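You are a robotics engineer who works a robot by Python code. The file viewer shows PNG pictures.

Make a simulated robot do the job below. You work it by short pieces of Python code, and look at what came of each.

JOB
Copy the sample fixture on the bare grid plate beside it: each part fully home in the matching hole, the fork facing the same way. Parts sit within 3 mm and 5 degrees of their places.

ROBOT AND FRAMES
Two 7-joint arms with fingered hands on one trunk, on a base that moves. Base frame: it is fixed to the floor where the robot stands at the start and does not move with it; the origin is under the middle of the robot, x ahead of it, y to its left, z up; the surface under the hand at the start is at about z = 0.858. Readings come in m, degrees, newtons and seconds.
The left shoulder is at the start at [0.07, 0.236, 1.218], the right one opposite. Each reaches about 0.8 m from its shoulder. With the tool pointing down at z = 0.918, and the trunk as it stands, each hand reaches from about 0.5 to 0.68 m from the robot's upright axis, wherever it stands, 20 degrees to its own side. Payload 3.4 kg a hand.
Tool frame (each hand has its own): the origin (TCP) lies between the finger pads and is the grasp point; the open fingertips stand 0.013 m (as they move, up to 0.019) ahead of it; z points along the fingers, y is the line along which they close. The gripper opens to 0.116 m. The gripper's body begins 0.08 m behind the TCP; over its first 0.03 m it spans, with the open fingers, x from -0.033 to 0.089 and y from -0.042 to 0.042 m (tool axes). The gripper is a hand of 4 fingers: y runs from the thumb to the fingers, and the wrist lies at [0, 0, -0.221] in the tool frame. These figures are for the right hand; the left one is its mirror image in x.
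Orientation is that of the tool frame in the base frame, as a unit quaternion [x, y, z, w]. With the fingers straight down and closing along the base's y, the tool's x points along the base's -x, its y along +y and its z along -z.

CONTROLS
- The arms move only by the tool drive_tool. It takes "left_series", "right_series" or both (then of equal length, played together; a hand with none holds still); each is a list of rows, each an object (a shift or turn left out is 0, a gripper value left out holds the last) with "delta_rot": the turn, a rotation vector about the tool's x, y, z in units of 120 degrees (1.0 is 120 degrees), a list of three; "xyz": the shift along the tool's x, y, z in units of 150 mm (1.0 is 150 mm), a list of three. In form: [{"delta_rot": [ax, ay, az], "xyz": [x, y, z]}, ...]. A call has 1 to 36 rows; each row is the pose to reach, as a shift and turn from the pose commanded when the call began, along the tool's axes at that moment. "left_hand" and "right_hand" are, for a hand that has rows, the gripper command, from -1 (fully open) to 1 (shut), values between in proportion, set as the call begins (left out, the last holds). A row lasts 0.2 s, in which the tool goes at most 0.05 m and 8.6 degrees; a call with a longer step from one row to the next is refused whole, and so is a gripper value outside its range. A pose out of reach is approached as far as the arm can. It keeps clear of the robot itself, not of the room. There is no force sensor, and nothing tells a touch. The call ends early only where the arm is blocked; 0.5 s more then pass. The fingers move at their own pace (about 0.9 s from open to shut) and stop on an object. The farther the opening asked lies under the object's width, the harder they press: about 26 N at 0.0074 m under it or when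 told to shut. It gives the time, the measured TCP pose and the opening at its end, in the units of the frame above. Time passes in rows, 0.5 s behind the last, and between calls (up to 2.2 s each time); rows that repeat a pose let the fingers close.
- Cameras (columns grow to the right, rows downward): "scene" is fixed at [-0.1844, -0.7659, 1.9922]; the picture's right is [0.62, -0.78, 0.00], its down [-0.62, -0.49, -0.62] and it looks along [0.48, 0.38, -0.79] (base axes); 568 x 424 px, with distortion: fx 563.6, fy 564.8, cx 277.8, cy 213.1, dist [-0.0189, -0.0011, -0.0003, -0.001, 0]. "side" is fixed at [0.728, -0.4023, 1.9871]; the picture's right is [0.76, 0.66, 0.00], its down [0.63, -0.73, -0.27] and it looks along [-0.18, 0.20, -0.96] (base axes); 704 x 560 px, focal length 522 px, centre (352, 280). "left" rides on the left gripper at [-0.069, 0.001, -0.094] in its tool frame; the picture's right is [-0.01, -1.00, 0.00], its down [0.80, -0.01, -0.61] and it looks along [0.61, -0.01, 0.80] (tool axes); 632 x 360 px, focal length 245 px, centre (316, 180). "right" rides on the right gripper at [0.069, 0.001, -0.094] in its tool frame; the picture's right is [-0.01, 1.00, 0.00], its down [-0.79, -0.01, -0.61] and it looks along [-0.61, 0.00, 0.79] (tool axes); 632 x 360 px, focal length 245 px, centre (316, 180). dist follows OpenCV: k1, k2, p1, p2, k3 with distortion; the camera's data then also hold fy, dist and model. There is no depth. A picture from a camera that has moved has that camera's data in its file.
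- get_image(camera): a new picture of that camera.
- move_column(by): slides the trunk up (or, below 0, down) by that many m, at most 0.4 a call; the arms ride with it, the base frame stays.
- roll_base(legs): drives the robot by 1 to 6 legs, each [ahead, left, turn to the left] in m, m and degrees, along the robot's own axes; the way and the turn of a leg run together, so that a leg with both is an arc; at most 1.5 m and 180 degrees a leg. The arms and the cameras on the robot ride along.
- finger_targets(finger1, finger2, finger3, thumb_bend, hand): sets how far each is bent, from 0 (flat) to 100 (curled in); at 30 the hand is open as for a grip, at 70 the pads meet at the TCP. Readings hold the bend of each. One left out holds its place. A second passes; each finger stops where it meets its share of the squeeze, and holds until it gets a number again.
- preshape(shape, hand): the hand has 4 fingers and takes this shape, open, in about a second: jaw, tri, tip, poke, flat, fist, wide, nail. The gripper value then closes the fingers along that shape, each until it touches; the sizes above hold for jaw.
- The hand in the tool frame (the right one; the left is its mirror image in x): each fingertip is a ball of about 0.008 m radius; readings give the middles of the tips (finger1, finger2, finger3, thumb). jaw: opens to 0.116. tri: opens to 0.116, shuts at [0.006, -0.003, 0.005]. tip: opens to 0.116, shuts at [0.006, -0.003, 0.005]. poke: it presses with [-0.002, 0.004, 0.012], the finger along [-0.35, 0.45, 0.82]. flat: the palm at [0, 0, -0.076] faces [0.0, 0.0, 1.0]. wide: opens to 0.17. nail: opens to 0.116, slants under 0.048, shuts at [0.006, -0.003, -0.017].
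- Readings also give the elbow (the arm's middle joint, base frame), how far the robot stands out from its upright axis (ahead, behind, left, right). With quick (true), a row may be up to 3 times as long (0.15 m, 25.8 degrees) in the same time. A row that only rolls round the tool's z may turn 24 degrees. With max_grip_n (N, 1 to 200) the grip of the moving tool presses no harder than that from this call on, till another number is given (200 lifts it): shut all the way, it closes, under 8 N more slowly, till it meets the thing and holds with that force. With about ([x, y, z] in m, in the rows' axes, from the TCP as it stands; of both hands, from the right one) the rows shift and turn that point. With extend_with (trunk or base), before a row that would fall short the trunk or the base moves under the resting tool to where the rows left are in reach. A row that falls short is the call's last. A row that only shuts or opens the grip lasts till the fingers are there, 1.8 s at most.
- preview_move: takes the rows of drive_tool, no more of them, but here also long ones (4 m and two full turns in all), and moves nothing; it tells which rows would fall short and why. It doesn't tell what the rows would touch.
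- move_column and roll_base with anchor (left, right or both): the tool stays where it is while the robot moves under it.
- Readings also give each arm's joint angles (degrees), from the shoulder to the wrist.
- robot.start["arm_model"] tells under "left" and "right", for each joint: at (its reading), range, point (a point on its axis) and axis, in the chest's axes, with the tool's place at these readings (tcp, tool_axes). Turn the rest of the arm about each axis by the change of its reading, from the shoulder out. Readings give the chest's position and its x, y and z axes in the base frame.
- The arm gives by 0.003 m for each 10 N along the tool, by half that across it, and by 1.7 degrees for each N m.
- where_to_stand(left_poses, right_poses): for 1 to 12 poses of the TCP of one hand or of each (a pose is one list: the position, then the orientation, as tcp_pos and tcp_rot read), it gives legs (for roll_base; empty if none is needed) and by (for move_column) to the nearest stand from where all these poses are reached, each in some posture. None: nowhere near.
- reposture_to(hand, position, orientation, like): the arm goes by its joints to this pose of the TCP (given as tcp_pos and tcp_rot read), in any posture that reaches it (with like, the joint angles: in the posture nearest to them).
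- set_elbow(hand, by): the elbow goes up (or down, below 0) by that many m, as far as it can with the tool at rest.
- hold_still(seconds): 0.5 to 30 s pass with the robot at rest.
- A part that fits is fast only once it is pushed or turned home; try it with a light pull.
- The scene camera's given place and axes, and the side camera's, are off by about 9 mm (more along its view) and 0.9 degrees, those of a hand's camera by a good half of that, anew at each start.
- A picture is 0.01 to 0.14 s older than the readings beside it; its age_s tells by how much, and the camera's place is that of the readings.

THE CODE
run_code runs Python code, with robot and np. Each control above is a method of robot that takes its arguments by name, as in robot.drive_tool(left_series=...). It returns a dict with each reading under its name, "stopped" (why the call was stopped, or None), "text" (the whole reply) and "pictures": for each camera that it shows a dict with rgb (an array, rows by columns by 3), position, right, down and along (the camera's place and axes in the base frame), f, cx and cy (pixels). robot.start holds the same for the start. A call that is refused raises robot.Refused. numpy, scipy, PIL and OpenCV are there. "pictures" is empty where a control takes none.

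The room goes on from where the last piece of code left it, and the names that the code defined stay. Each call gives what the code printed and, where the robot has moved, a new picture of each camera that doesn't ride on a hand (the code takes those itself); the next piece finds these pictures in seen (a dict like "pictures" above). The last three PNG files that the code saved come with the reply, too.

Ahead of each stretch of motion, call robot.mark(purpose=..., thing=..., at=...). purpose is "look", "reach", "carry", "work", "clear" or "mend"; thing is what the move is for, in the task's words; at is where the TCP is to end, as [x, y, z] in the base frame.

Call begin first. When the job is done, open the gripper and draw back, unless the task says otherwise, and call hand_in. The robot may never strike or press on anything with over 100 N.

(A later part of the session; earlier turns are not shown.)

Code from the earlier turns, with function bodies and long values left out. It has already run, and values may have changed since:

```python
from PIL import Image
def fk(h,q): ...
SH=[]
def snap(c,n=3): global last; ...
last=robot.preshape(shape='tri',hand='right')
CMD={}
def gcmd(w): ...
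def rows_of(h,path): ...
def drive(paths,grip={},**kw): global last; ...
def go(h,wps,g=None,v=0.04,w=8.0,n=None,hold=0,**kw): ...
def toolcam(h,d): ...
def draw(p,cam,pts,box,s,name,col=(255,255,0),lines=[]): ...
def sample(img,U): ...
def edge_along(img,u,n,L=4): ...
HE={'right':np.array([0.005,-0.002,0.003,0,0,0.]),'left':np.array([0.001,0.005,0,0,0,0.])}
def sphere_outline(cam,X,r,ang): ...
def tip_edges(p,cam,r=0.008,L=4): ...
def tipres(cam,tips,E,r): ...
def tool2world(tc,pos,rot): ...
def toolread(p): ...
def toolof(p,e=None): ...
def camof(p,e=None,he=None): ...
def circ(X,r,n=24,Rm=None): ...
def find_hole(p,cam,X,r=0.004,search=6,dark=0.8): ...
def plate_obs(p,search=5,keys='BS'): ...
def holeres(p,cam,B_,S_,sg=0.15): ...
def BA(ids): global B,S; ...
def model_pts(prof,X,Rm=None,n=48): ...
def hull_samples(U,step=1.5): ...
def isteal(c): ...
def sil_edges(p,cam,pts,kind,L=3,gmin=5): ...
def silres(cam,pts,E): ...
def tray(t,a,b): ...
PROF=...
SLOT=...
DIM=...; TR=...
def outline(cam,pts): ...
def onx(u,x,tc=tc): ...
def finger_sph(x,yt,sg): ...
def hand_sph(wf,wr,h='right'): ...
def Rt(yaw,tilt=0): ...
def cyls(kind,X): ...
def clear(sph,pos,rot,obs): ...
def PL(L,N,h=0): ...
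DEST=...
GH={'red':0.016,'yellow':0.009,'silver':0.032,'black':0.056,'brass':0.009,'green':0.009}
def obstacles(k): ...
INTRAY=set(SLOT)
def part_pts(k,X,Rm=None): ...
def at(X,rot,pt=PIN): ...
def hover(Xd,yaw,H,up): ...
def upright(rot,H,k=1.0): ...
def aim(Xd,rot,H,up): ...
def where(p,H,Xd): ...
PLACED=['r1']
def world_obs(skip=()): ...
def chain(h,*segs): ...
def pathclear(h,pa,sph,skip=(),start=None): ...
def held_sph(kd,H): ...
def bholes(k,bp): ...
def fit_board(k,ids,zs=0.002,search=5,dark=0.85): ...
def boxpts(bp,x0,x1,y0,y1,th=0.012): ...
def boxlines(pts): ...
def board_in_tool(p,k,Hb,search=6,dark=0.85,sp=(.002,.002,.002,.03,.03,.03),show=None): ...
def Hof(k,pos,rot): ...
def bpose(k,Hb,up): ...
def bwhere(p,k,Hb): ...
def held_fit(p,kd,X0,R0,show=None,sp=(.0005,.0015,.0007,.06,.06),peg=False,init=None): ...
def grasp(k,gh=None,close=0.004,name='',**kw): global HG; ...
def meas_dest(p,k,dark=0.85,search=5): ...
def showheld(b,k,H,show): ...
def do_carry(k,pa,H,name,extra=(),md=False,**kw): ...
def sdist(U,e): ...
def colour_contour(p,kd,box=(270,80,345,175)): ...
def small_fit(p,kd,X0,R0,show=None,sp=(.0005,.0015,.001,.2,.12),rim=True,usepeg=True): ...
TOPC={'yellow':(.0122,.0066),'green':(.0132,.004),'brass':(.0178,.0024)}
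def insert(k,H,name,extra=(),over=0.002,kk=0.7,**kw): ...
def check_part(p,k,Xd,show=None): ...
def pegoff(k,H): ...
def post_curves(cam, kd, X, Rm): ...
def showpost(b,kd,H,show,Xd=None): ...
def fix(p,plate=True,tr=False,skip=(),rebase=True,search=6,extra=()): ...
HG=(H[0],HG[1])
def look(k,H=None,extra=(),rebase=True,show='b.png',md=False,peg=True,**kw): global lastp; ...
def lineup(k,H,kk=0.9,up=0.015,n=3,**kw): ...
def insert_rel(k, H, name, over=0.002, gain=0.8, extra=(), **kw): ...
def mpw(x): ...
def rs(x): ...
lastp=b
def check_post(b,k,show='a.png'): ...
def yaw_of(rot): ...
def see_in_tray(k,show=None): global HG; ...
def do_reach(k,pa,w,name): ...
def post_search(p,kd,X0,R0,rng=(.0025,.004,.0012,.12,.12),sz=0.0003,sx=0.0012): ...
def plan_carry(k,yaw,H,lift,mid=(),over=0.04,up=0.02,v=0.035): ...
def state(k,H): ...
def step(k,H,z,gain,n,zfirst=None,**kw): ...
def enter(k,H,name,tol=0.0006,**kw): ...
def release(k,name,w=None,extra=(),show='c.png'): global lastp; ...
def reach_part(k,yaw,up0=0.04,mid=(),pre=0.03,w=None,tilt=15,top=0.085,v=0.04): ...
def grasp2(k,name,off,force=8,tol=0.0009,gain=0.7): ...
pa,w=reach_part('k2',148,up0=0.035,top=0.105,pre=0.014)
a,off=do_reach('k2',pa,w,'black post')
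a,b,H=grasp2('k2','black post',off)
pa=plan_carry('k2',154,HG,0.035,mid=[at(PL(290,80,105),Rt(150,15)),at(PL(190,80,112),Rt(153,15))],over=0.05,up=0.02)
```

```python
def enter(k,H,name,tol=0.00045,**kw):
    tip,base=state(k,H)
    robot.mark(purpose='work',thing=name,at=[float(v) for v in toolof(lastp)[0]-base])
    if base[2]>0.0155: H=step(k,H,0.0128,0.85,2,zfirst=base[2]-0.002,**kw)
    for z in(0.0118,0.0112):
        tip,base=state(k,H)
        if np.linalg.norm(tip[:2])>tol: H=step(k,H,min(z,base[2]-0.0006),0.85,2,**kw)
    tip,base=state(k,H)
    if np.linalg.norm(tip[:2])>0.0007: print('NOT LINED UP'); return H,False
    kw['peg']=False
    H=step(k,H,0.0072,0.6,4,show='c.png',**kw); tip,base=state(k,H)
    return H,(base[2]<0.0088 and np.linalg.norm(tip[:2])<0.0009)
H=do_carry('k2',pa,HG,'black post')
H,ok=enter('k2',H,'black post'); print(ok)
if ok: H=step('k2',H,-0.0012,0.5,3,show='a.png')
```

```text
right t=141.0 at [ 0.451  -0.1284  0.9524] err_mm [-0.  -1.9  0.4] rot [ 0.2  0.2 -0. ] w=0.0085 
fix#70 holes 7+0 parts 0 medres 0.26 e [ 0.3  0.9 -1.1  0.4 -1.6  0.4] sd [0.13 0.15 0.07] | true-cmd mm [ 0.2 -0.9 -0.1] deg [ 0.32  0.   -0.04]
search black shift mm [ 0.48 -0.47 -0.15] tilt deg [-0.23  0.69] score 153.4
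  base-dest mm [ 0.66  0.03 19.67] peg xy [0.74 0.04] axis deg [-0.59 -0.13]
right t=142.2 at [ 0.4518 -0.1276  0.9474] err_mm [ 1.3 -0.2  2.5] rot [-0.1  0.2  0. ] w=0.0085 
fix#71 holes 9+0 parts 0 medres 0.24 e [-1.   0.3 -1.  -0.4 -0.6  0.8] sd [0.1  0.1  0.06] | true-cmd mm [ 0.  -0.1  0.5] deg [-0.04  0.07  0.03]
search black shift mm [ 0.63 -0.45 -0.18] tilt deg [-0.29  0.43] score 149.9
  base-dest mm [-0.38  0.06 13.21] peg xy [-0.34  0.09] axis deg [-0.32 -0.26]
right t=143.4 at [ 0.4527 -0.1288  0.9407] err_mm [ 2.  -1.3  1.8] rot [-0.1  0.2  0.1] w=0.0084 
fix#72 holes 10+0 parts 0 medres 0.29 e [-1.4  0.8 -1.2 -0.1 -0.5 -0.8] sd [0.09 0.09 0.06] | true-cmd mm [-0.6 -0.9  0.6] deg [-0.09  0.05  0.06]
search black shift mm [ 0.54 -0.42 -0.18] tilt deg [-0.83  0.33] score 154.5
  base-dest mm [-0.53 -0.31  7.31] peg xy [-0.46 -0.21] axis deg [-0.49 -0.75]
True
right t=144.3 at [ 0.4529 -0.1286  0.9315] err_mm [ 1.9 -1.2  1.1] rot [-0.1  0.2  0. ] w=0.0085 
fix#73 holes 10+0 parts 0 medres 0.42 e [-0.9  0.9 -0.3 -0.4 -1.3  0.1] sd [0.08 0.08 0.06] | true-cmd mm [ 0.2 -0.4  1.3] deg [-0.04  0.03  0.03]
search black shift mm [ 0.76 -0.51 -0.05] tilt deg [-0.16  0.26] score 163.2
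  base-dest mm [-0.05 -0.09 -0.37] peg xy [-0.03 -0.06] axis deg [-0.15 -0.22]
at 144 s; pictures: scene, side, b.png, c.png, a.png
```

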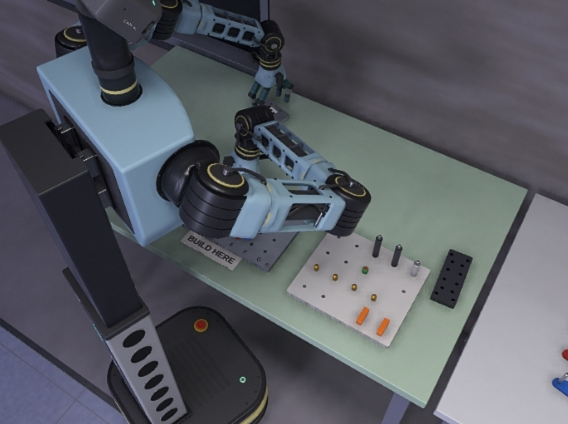

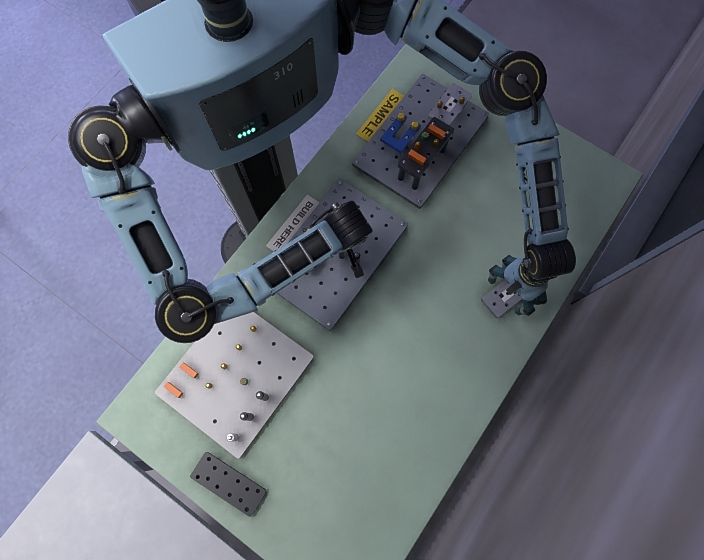

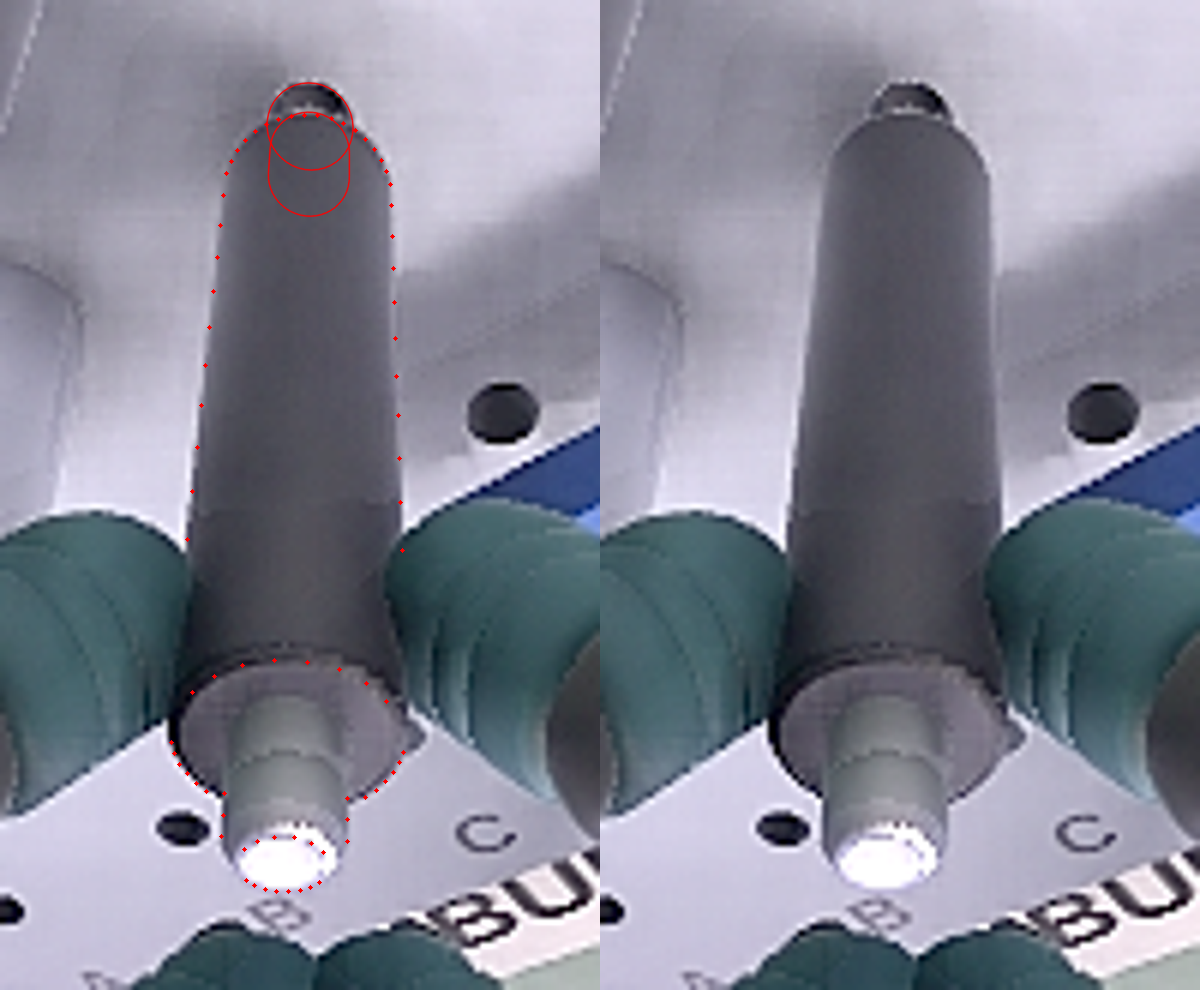

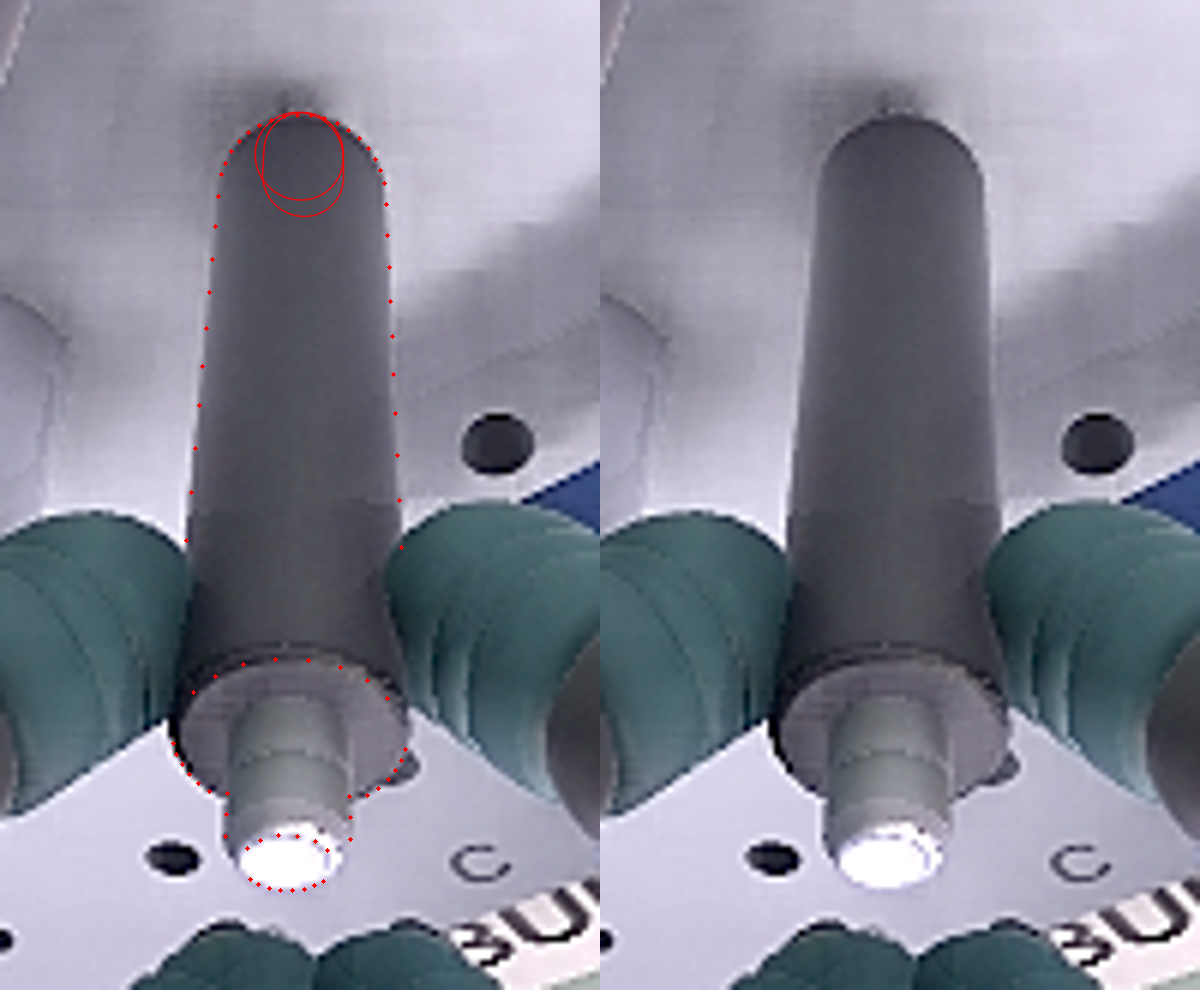

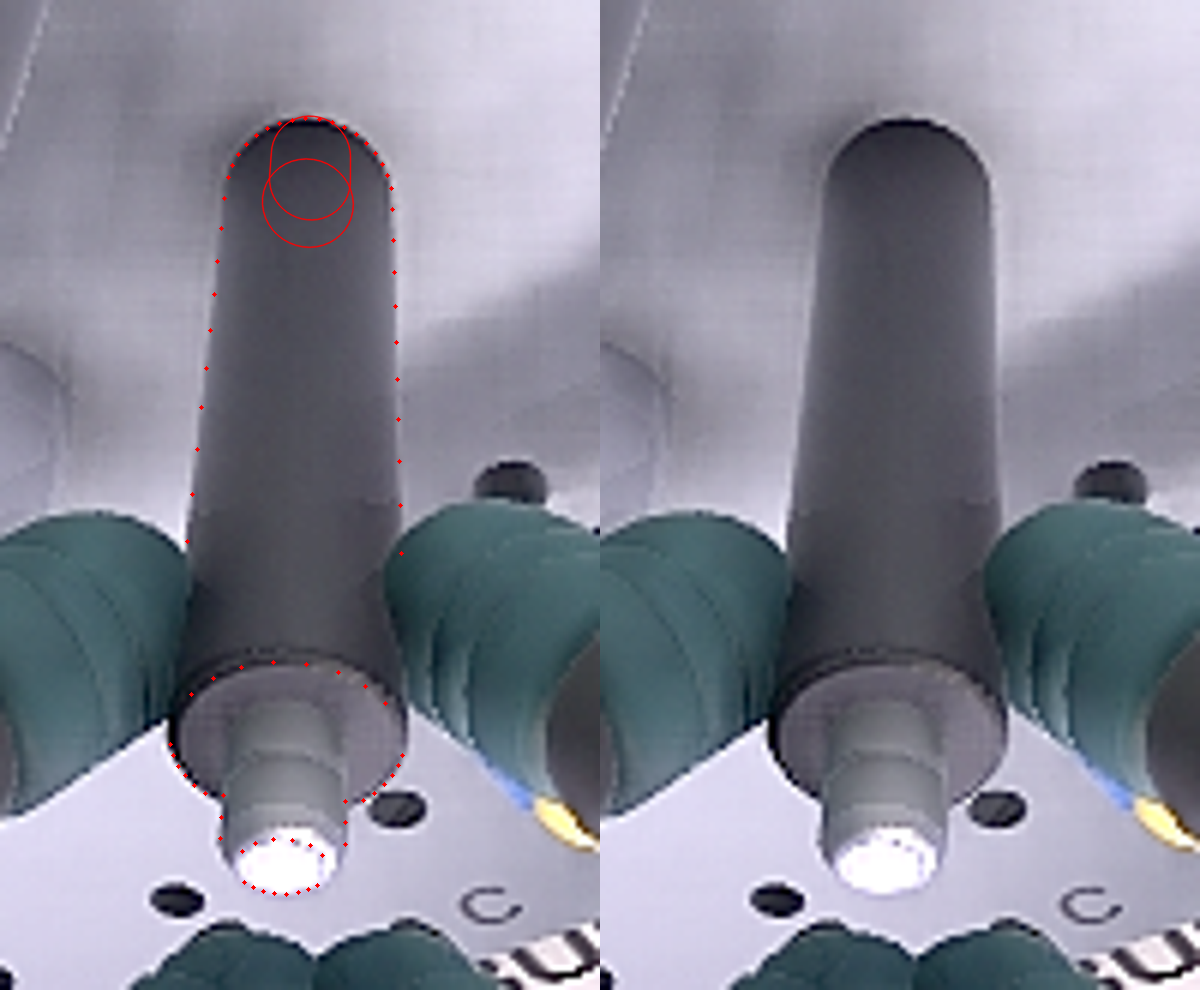

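```python
import os
_save=Image.Image.save
KEEP=[]
def _qs(self,fp,*a,**k):
    if isinstance(fp,str) and fp in('a.png','b.png','c.png'): IM[fp]=self.copy(); return
    return _save(self,fp,*a,**k)
IM={}; Image.Image.save=_qs
def show(*names,h=520):
    ims=[IM[n] if isinstance(n,str) else n for n in names]; ims=[i.resize((int(i.width*h/i.height),h),Image.LANCZOS) for i in ims]
    _save(Image.fromarray(np.hstack([np.array(i) for i in ims])),'view.png')
release('k2','black post')
pa,w=reach_part('k3',148,up0=0.042,top=0.108,pre=0.014)
a,off=do_reach('k3',pa,w,'black post')
a,b,H=grasp2('k3','black post',off); g_=IM['a.png']
pa=plan_carry('k3',150,HG,0.035,over=0.04,up=0.02)
H=do_carry('k3',pa,HG,'black post')
H,ok=enter('k3',H,'black post'); print(ok)
if ok: H=step('k3',H,-0.0012,0.5,3,show='c.png')
show(g_,'c.png')
```

```text
right t=145.3 at [ 0.453  -0.1291  0.931 ] err_mm [ 2.  -1.7  0.6] rot [-0.1  0.2  0. ] w=0.0277 
fix#74 holes 8+0 parts 0 medres 0.21 e [-1.3  1.2 -0.6  0.  -1.  -0.1] sd [0.08 0.08 0.06] | true-cmd mm [-0.1 -0.5  0.1] deg [-0.04  0.01  0.04]
search black shift mm [ 0.17  0.1  -0.2 ] tilt deg [0.04 0.23] score 159.8
  base-dest mm [-0.01 -0.15 -0.2 ] peg xy [ 0.02 -0.17] axis deg [-0.2   0.14]
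  clearance mm [  5   6  11  14  25  48  74  89 100  97  66  34  27  20  18  16  10]
right t=149.7 at [ 0.54   -0.47    0.9487] err_mm [ 1.4 -1.6  2.5] rot [-0.2  0.4  0.2] w=0.0277 
fix#75 holes 1+4 parts 6 medres 0.11 e [-0.8  1.3 -1.3 -0.1 -1.7 -0.2] sd [0.13 0.07 0.15] | true-cmd mm [0.7 0.1 1.3] deg [-0.28  0.2   0.15]
  part-pinch mm [ -0.38   0.41 -15.28] tool frame [ 3.43 -0.24 14.9 ]
right t=150.9 at [ 0.5393 -0.469   0.9332] err_mm [ 1.  -0.9  2.3] rot [-0.2  0.4  0.2] w=0.0277 
fix#76 holes 1+4 parts 5 medres 0.08 e [-0.4  0.9 -0.3 -1.5 -1.4  0. ] sd [0.1  0.06 0.13] | true-cmd mm [-0.1 -0.3  1.8] deg [-0.28  0.25  0.17]
  part-pinch mm [ 0.74  0.57 -0.51] tool frame [ 0.45 -0.87  0.41]
right t=152.8 at [ 0.5391 -0.4689  0.9328] err_mm [ 0.8 -0.8  1.9] rot [-0.2  0.4  0.2] w=0.009 
  tips [0.0191, 0.0144, 0.0037] [0.0193, -0.0132, 0.0041]
search black shift mm [0.24 0.78 0.15] tilt deg [-0.2  -0.01] score 176.5
  clearance mm [ 11  15  20  32  56  81 101 107  95  81  75  65  62  59  45]
  clearance mm [ 35  35  35  42  55  75  94  97 106  83  73  73  73  73]
right t=156.7 at [ 0.5031 -0.2417  0.952 ] err_mm [ 0.9 -0.2 -0.1] rot [-0.1  0.  -0. ] w=0.009 
fix#78 holes 5+0 parts 0 medres 0.33 e [-0.2  0.5 -0.8 -0.9 -0.3  1.2] sd [0.17 0.15 0.25] | true-cmd mm [-0.1  0.6 -0.8] deg [-0.15  0.    0.05]
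search black shift mm [ 0.47  0.65 -0.07] tilt deg [0.07 0.45] score 164.5
  base-dest mm [-0.48 -0.22 19.19] peg xy [-0.4  -0.24] axis deg [-0.6   0.16]
right t=157.7 at [ 0.504  -0.241   0.9464] err_mm [ 1.6 -0.2  1.4] rot [ 0.1  0.  -0.1] w=0.009 
fix#79 holes 5+0 parts 0 medres 0.22 e [-0.7  0.1 -0.9 -0.5 -0.1  2. ] sd [0.14 0.14 0.21] | true-cmd mm [-0.2 -0.5  0.2] deg [-0.03 -0.03  0.  ]
search black shift mm [ 0.7   0.58 -0.2 ] tilt deg [0.11 0.26] score 159.2
  base-dest mm [-0.63 -0.32 12.87] peg xy [-0.57 -0.34] axis deg [-0.45  0.12]
right t=158.3 at [ 0.5043 -0.2413  0.9459] err_mm [ 1.4 -0.8  2. ] rot [ 0.1  0.  -0.1] w=0.009 
fix#80 holes 6+0 parts 0 medres 0.21 e [-0.8  0.1 -1.  -0.4 -0.7  1.8] sd [0.14 0.14 0.21] | true-cmd mm [-0.3 -1.2  0.6] deg [-0.02 -0.07 -0.01]
search black shift mm [ 0.63  0.6  -0.17] tilt deg [0.22 0.4 ] score 158.8
  base-dest mm [-0.16 -0.89 12.26] peg xy [-0.08 -0.93] axis deg [-0.56  0.27]
right t=159.0 at [ 0.504  -0.2407  0.9428] err_mm [ 1.1 -1.  -0. ] rot [ 0.1  0.  -0.1] w=0.009 
fix#81 holes 6+0 parts 0 medres 0.32 e [-0.7  0.3 -1.1 -1.2 -0.   1.6] sd [0.14 0.14 0.21] | true-cmd mm [-0.2 -1.3 -0.4] deg [-0.04 -0.01  0.02]
search black shift mm [ 0.63  0.61 -0.14] tilt deg [0.04 0.38] score 158.7
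  base-dest mm [ 0.07 -0.08 10.21] peg xy [ 0.15 -0.1 ] axis deg [-0.56  0.13]
right t=160.1 at [ 0.5029 -0.2403  0.9414] err_mm [ 0.  -0.7  1.6] rot [ 0.1  0.  -0.1] w=0.009 
fix#82 holes 6+0 parts 0 medres 0.35 e [-0.3  0.3 -1.2 -1.1 -0.8  1.5] sd [0.14 0.13 0.21] | true-cmd mm [-0.3 -0.1  0.9] deg [ 0.02 -0.06  0.02]
search black shift mm [ 0.44  0.67 -0.06] tilt deg [0.26 0.68] score 155.7
  base-dest mm [0.14 0.7  8.6 ] peg xy [0.25 0.64] axis deg [-0.75  0.42]
True
right t=161.0 at [ 0.503  -0.2407  0.9331] err_mm [ 0.3 -0.8  3.1] rot [ 0.1  0.  -0.1] w=0.009 
fix#83 holes 7+0 parts 0 medres 0.40 e [-0.7  0.7 -0.6 -0.9 -0.3  1.9] sd [0.13 0.12 0.18] | true-cmd mm [-0.7 -0.3  1.7] deg [-0.   -0.03 -0.01]
search black shift mm [ 0.55  0.65 -0.11] tilt deg [0.1  0.55] score 168.5
  base-dest mm [-0.47  0.5  -0.51] peg xy [-0.37  0.47] axis deg [-0.7   0.23]
at 161 s; pictures: scene, side, view.png
```

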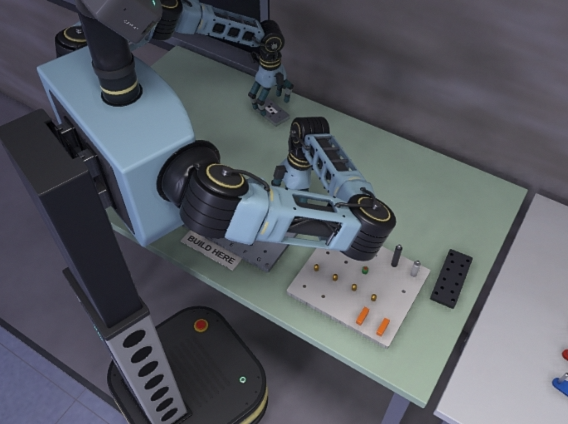

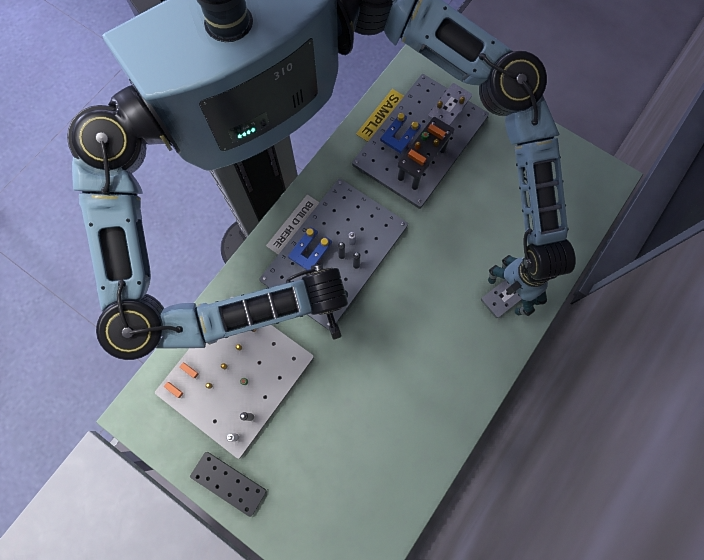

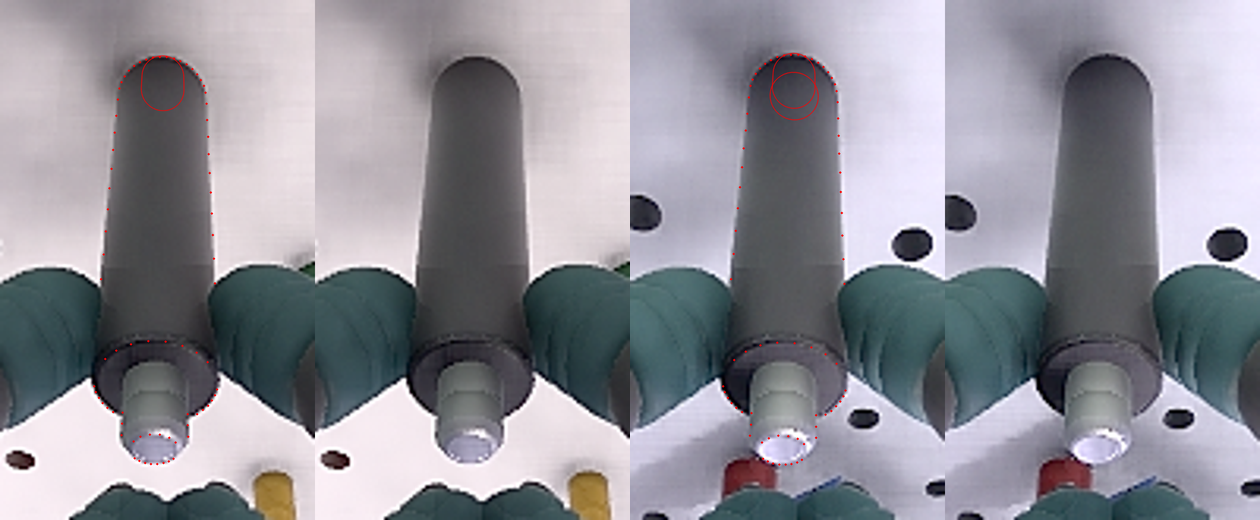

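```python
release('k3','black post')
pa,w=reach_part('k4',152,up0=0.042,top=0.108,pre=0.014)
a,off=do_reach('k4',pa,w,'black post')
a,b,H=grasp2('k4','black post',off); g_=IM['a.png']
pa=plan_carry('k4',155,HG,0.038,mid=[at(PL(300,80,106),Rt(154,15))],over=0.045,up=0.02)
H=do_carry('k4',pa,HG,'black post')
H,ok=enter('k4',H,'black post',tol=0.00055); print(ok)
if ok: H=step('k4',H,-0.0012,0.5,3,show='c.png')
show(g_,'c.png')
```

```text
right t=162.1 at [ 0.5029 -0.2408  0.9329] err_mm [ 0.2 -0.9  2.9] rot [ 0.1  0.  -0.1] w=0.0285 
fix#84 holes 4+0 parts 0 medres 0.45 e [-0.6  0.6 -0.7 -0.5 -0.3  1. ] sd [0.17 0.16 0.23] | true-cmd mm [-0.7 -0.5  1.4] deg [ 0.02 -0.05 -0.06]
search black shift mm [ 0.82 -0.13 -0.17] tilt deg [-0.02  0.33] score 164.5
  base-dest mm [-0.34  0.37 -0.16] peg xy [-0.3   0.35] axis deg [-0.3   0.15]
  clearance mm [ 5  7 12 14 25 42 71 95 90 75 53 42 32 29 27 20]
right t=166.4 at [ 0.5444 -0.5191  0.9467] err_mm [1.4 0.1 0.5] rot [-0.1  0.3  0.1] w=0.029 
fix#85 holes 2+6 parts 5 medres 0.09 e [-0.8  0.5 -0.3 -1.9 -1.4  0.2] sd [0.12 0.06 0.18] | true-cmd mm [-0.2 -0.6  0.1] deg [-0.2   0.21  0.05]
  part-pinch mm [  0.52   1.11 -14.12] tool frame [ 3.61 -1.29 13.64]
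right t=167.6 at [ 0.5466 -0.5196  0.9325] err_mm [ 3.3 -1.2  0.4] rot [-0.1  0.3  0.1] w=0.029 
fix#86 holes 2+6 parts 4 medres 0.09 e [-1.7  0.8 -0.3 -2.  -1.3 -0.4] sd [0.12 0.06 0.17] | true-cmd mm [ 0.6 -0.1 -0.3] deg [-0.18  0.23  0.03]
  part-pinch mm [-0.69 -0.08  0.42] tool frame [-0.66  0.4  -0.25]
right t=169.5 at [ 0.5466 -0.5197  0.9326] err_mm [ 3.3 -1.3  0.5] rot [0.  0.3 0.1] w=0.0057 
  tips [0.0187, 0.0153, 0.0049] [0.0193, -0.013, 0.0046]
search black shift mm [ 0.39 -0.31 -0.01] tilt deg [0.22 0.23] score 169.9
  clearance mm [24 28 34 48 76 81 88 90 66 44 28 28 25 22 21 19 14]
  clearance mm [34 34 34 42 37 38 55 65 65 50 28 24 24 24 24 24]
right t=174.3 at [ 0.4642 -0.2454  0.953 ] err_mm [1.1 0.6 1.8] rot [ 0.  -0.1 -0.3] w=0.0086 
fix#88 holes 6+0 parts 0 medres 0.32 e [-0.1 -0.2 -1.3 -1.1  0.4  1.6] sd [0.17 0.11 0.2 ] | true-cmd mm [ 0.6 -0.2  0.7] deg [ 0.02 -0.02 -0.15]
search black shift mm [ 0.7  -0.55 -0.07] tilt deg [0.45 0.94] score 159.9
  base-dest mm [ 0.89 -0.21 20.69] peg xy [ 1.02 -0.29] axis deg [-0.9  0.6]
right t=175.6 at [ 0.4629 -0.2459  0.9456] err_mm [0.  0.1 1.6] rot [ 0.  -0.  -0.1] w=0.0086 
fix#89 holes 6+0 parts 0 medres 0.35 e [-0.8 -0.1 -0.3 -0.6  1.   2.1] sd [0.16 0.1  0.19] | true-cmd mm [-0.8  0.1  0.5] deg [0.   0.03 0.04]
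search black shift mm [ 0.62 -0.38 -0.01] tilt deg [0.29 0.93] score 154.3
  base-dest mm [-0.77  0.11 13.39] peg xy [-0.64  0.05] axis deg [-0.93  0.43]
right t=176.7 at [ 0.4644 -0.2464  0.9434] err_mm [ 1.  -0.4  1. ] rot [ 0.  -0.  -0.1] w=0.0087 
fix#90 holes 6+0 parts 0 medres 0.34 e [-0.2  0.6 -1.3 -0.6  0.2  2. ] sd [0.16 0.1  0.19] | true-cmd mm [ 0.3 -0.4 -0.8] deg [0.02 0.05 0.04]
search black shift mm [ 0.15 -0.5  -0.09] tilt deg [-0.27  1.52] score 147.7
  base-dest mm [ 2.12 -0.17 10.42] peg xy [ 2.35 -0.19] axis deg [-1.68  0.16]
right t=177.8 at [ 0.4649 -0.2456  0.9421] err_mm [3.5 0.2 0.3] rot [ 0.  -0.  -0.1] w=0.0085 
fix#91 holes 6+0 parts 0 medres 0.45 e [-0.9  0.5 -0.6 -0.9  0.9  2.6] sd [0.16 0.1  0.18] | true-cmd mm [ 1.4  0.5 -0.8] deg [-0.01  0.01  0.04]
search black shift mm [ 0.71 -0.59 -0.07] tilt deg [-0.05  0.83] score 149.2
  base-dest mm [-0.01  1.21  9.82] peg xy [0.13 1.2 ] axis deg [-0.99  0.11]
NOT LINED UP
False
at 178 s; pictures: scene, side, view.png
```

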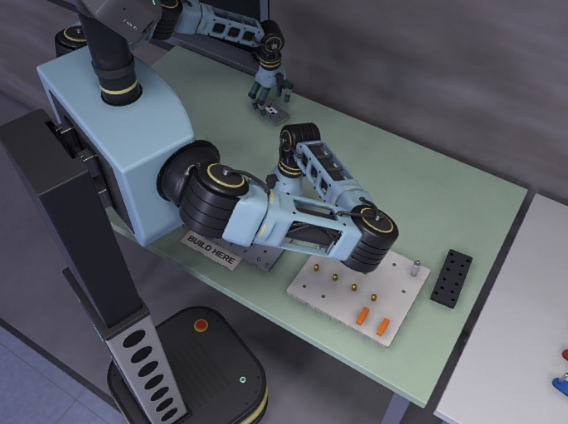

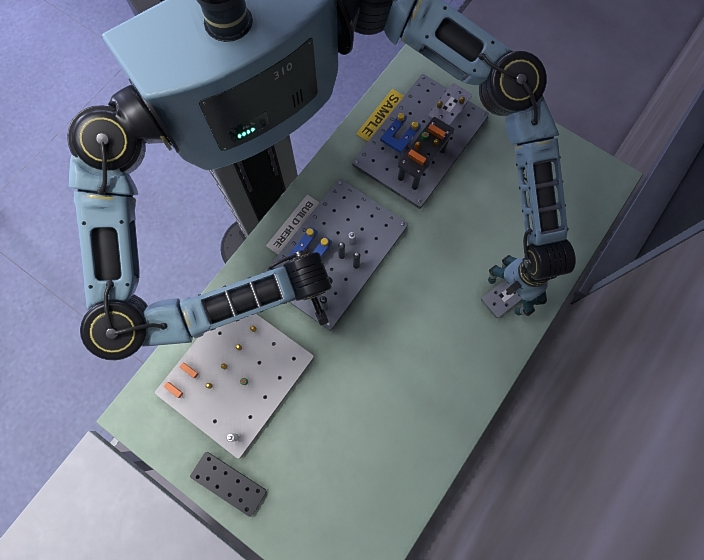

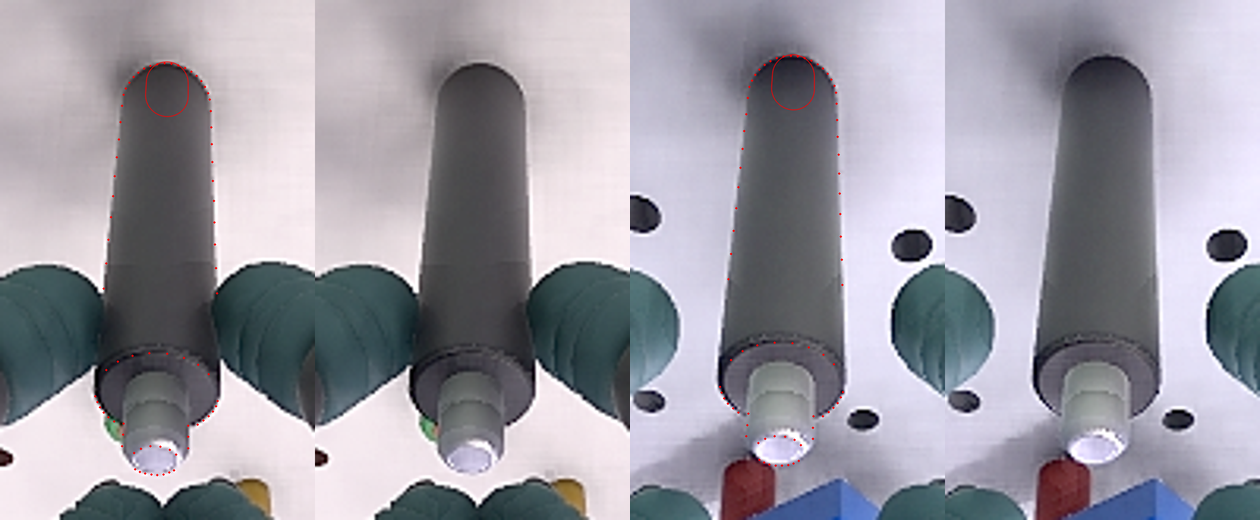

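```python
def tipview(p,H,k,box=(285,40,330,80),s=10):
    cam=toolcam('right',HE['right']); pos,rot=toolof(p); kd=SLOT[k][0]
    return Image.fromarray(np.vstack([draw(p,cam,[],box,s,None,col=(255,0,0),lines=[rot.inv().apply(circ(DEST[k],.0043,40)[np.r_[0:40,0]]-pos),outline(cam,model_pts(PROF[kd](DIM[kd]),*H))]),draw(p,cam,[],box,s,None)]))
show(*[tipview(SH[i],H,'k4') for i in(89,90,91)],h=800)
```

```text
at 178 s; pictures: view.png
```

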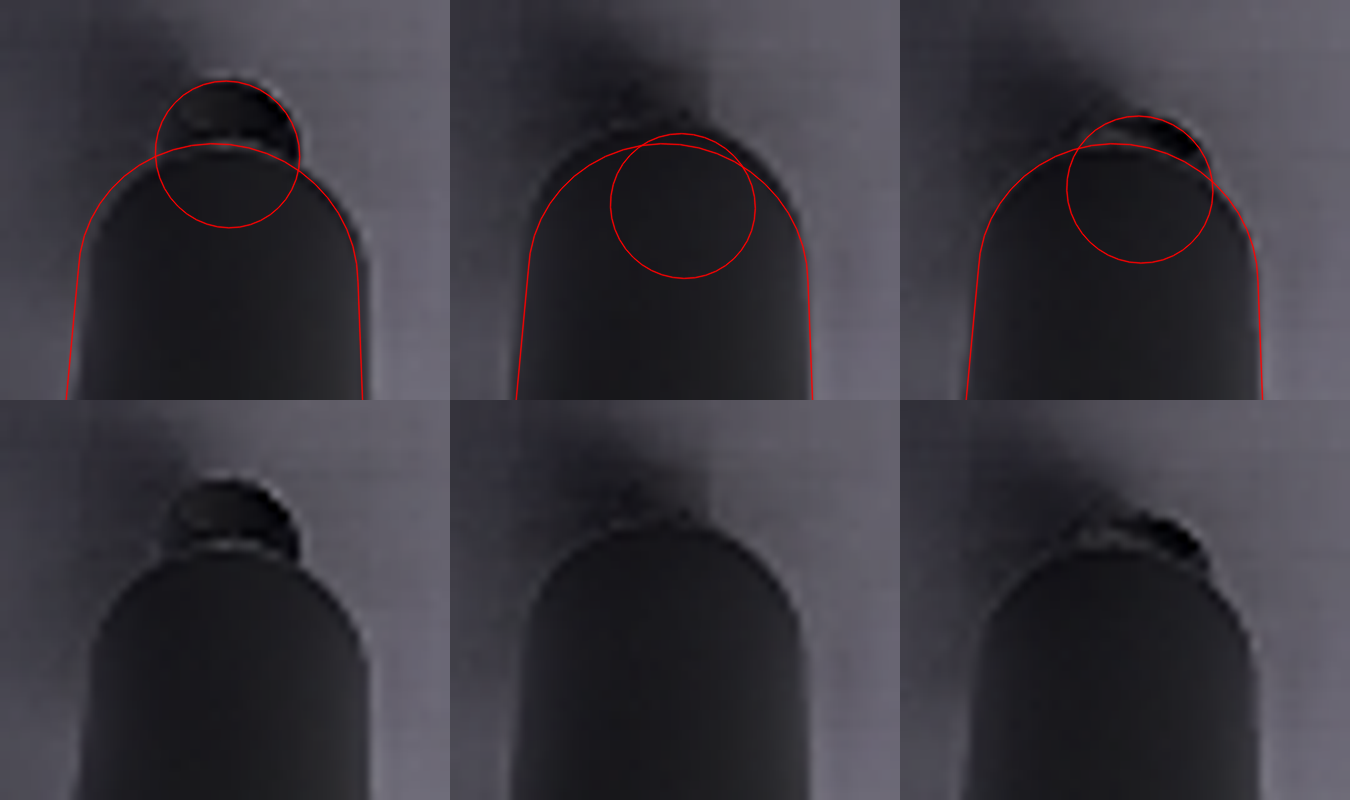

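```python
H=step('k4',H,0.0078,0.8,3,zfirst=0.0102,show='c.png'); tip,base=state('k4',H)
if base[2]<0.0088 and np.linalg.norm(tip[:2])<0.0009: H=step('k4',H,-0.0012,0.5,3,show='c.png')
show('c.png')
```

```text
right t=179.3 at [ 0.4622 -0.2468  0.9392] err_mm [ 1.  -0.  -0.6] rot [ 0.  -0.  -0.1] w=0.0085 
fix#92 holes 6+0 parts 0 medres 0.35 e [-1.2  0.6 -0.1 -0.6  0.9  2.1] sd [0.15 0.1  0.18] | true-cmd mm [-0.7  0.6 -1.2] deg [-0.   -0.04  0.02]
search black shift mm [ 0.59 -0.64 -0.14] tilt deg [-0.24  2.  ] score 151.4
  base-dest mm [-0.9   0.01  7.39] peg xy [-0.59 -0.05] axis deg [-2.19  0.42]
right t=180.6 at [ 0.4631 -0.2466  0.9318] err_mm [1.6 0.2 0.6] rot [ 0.  -0.  -0.1] w=0.0085 
fix#93 holes 4+0 parts 0 medres 0.37 e [-1.   0.6 -0.8 -1.9  0.3  2.2] sd [0.16 0.16 0.27] | true-cmd mm [-0.1  1.1 -0.1] deg [-0.09 -0.01  0.01]
search black shift mm [ 0.8  -0.74 -0.18] tilt deg [0.31 1.85] score 157.1
  base-dest mm [-0.56  0.21 -0.14] peg xy [-0.31  0.08] axis deg [-1.79  0.94]
at 181 s; pictures: scene, side, view.png
```

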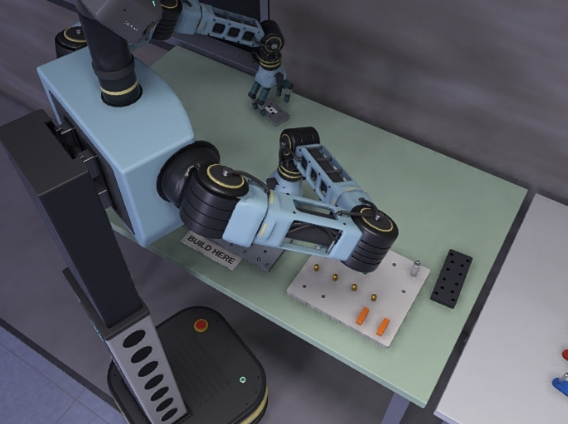

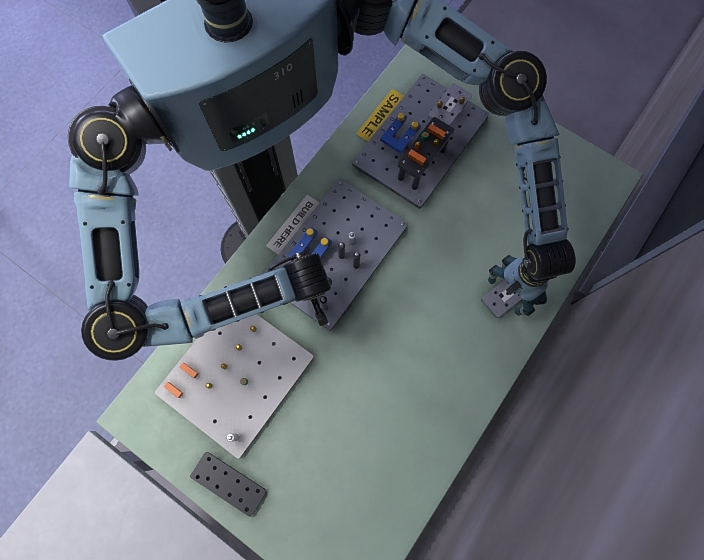

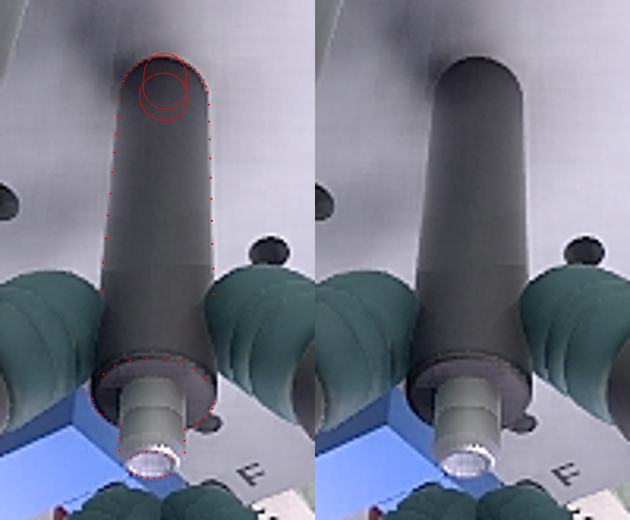

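```python
release('k4','black post'); r_=IM['c.png']
GH['silver']=0.033
pa,w=reach_part('s1',150,up0=0.042,top=0.075,pre=0.014,mid=[at(PL(330,120,105),Rt(153,15))])
a,off=do_reach('s1',pa,w,'silver post')
a,b,H=grasp2('s1','silver post',off); g_=IM['a.png']
pa=plan_carry('s1',150,HG,0.035,mid=[at(PL(300,178,105),Rt(150,15)),at(PL(90,178,110),Rt(150,15))],over=0.065,up=0.02,v=0.04)
show(r_,g_)
```

```text
right t=181.6 at [ 0.4631 -0.2467  0.9315] err_mm [1.6 0.1 0.3] rot [ 0.  -0.  -0.1] w=0.0279 
fix#94 holes 5+0 parts 0 medres 0.37 e [-1.1  0.7 -1.  -1.6 -0.3  1.6] sd [0.13 0.11 0.16] | true-cmd mm [-0.3  1.2 -0.6] deg [-0.06 -0.03 -0.02]
search black shift mm [ 0.98 -0.24 -0.17] tilt deg [0.19 0.39] score 153.2
  base-dest mm [-0.51  0.29 -0.16] peg xy [-0.47  0.24] axis deg [-0.27  0.34]
  clearance mm [ 5  6 11 16 23 42 72 82 74 74 75 78 81 75 72 70 63]
right t=185.4 at [ 0.5511 -0.5712  0.9208] err_mm [ 2.9 -2.8 -0.4] rot [0.1 0.1 0.2] w=0.028 
fix#95 holes 1+4 parts 4 medres 0.15 e [-0.5  0.7 -1.1 -1.6 -1.3  2.5] sd [0.25 0.16 0.27] | true-cmd mm [ 2.3 -2.3 -1.3] deg [-0.05 -0.02  0.33]
  part-pinch mm [ -2.07   2.73 -12.76] tool frame [ 0.25 -1.36 13.14]
right t=187.4 at [ 0.5495 -0.5681  0.9096] err_mm [ 2.7 -1.6  1.2] rot [ 0.  -0.   0.2] w=0.028 
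fix#96 holes 1+3 parts 4 medres 0.13 e [-0.3  0.6 -0.6 -2.  -0.5  1.9] sd [0.24 0.15 0.26] | true-cmd mm [ 2.3 -1.4  0.3] deg [-0.06 -0.01  0.3 ]
  part-pinch mm [-0.65 -0.1  -1.58] tool frame [-0.09  0.41  1.66]
right t=189.3 at [ 0.55  -0.568  0.91 ] err_mm [ 3.2 -1.5  1.6] rot [ 0.  -0.   0.2] w=0.0065 
  tips [0.0189, 0.0149, 0.0048] [0.0176, -0.0147, 0.0048]
search silver shift mm [-0.15 -0.13  0.07] tilt deg [ 0.16 -0.27] score 111.1
  clearance mm [68 72 78 73 72 75 87 97 66 44 33 34 47 36 37 41 45 55 57 50 44 40 39 39 31]
  clearance mm [ 96  96  97  75  63  63  76 102  92  64  44  42  51  45  43  44  49  50  61  66  64  64  64  64]
at 189 s; pictures: scene, side, view.png
```

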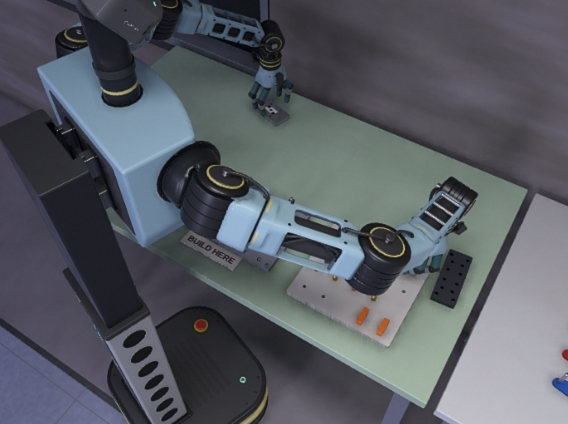

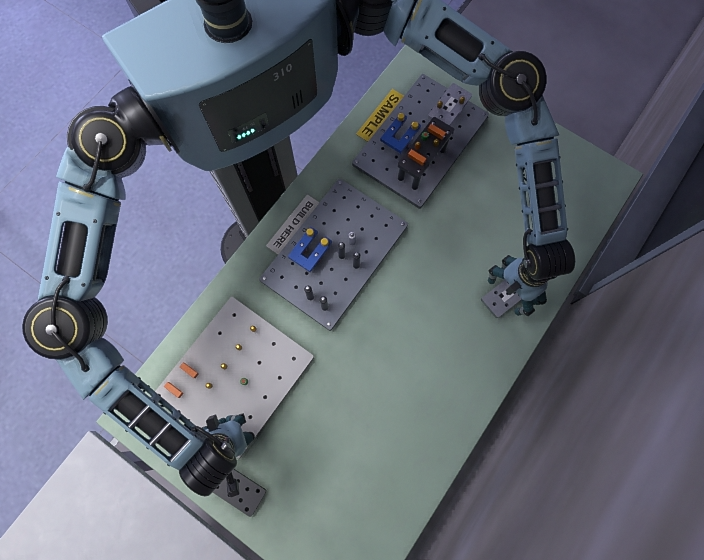

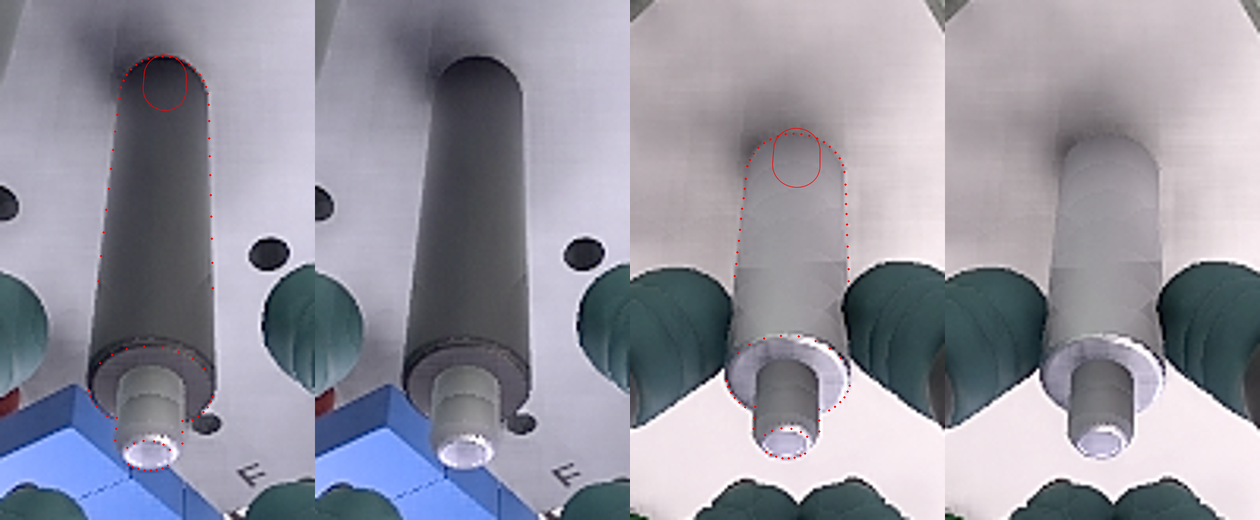

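```python
def enter(k,H,name,tol=0.0007,**kw):
    tip,base=state(k,H)
    robot.mark(purpose='work',thing=name,at=[float(v) for v in toolof(lastp)[0]-base])
    if base[2]>0.017: H=step(k,H,0.0145,0.85,2,zfirst=base[2]-0.002,**kw)
    tip,base=state(k,H)
    if np.linalg.norm(tip[:2])>tol: H=step(k,H,min(0.0125,base[2]-0.001),0.75,2,**kw)
    tip,base=state(k,H)
    if np.linalg.norm(tip[:2])>0.0011: print('NOT LINED UP'); return H,False
    kw['peg']=False
    H=step(k,H,0.0072,0.65,4,zfirst=min(base[2]-0.0007,0.0125),show='c.png',**kw); tip,base=state(k,H)
    return H,(base[2]<0.0088 and np.linalg.norm(tip[:2])<0.001)
H=do_carry('s1',pa,HG,'silver post'); g_=IM['b.png']
H,ok=enter('s1',H,'silver post'); print(ok)
if ok: H=step('s1',H,-0.0012,0.5,3,show='c.png')
show(g_,'b.png','c.png',h=460)
```

```text
right t=195.4 at [ 0.4409 -0.0077  0.9292] err_mm [ 0.9 -1.9  1. ] rot [0.2 0.3 0.2] w=0.0081 
fix#98 holes 7+0 parts 0 medres 0.47 e [-1.   0.  -0.8 -0.7 -0.2  0.9] sd [0.11 0.1  0.18] | true-cmd mm [-1.3 -2.7  0.6] deg [0.17 0.23 0.24]
search silver shift mm [-0.14 -0.97  0.12] tilt deg [0.72 0.45] score 138.6
  base-dest mm [-0.8  -2.3  20.62] peg xy [-0.83 -2.38] axis deg [0.21 0.62]
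right t=196.3 at [ 0.4397 -0.0062  0.9231] err_mm [0.3 0.3 0.5] rot [-0.2  0.1 -0. ] w=0.0081 
fix#99 holes 6+0 parts 0 medres 0.26 e [-0.2  0.9 -1.2  1.2 -0.5  1.3] sd [0.12 0.09 0.22] | true-cmd mm [ 0.5  1.2 -0.2] deg [-0.06  0.04  0.05]
search silver shift mm [-0.13 -0.97  0.16] tilt deg [0.71 0.4 ] score 135.6
  base-dest mm [ 0.37  0.95 14.29] peg xy [0.33 0.86] axis deg [0.28 0.64]
right t=197.1 at [ 0.4405 -0.0051  0.9208] err_mm [ 1.3  2.1 -0.1] rot [-0.2  0.1 -0. ] w=0.0081 
fix#100 holes 6+0 parts 0 medres 0.32 e [-0.6  0.5 -0.5 -0.7 -0.   0.6] sd [0.12 0.08 0.22] | true-cmd mm [ 0.4  2.2 -0.9] deg [-0.12  0.1   0.04]
search silver shift mm [-0.14 -0.97  0.16] tilt deg [0.72 0.39] score 135.5
  base-dest mm [-0.04  1.22 11.88] peg xy [-0.09  1.12] axis deg [0.36 0.71]
NOT LINED UP
False
at 197 s; pictures: scene, side, view.png
```

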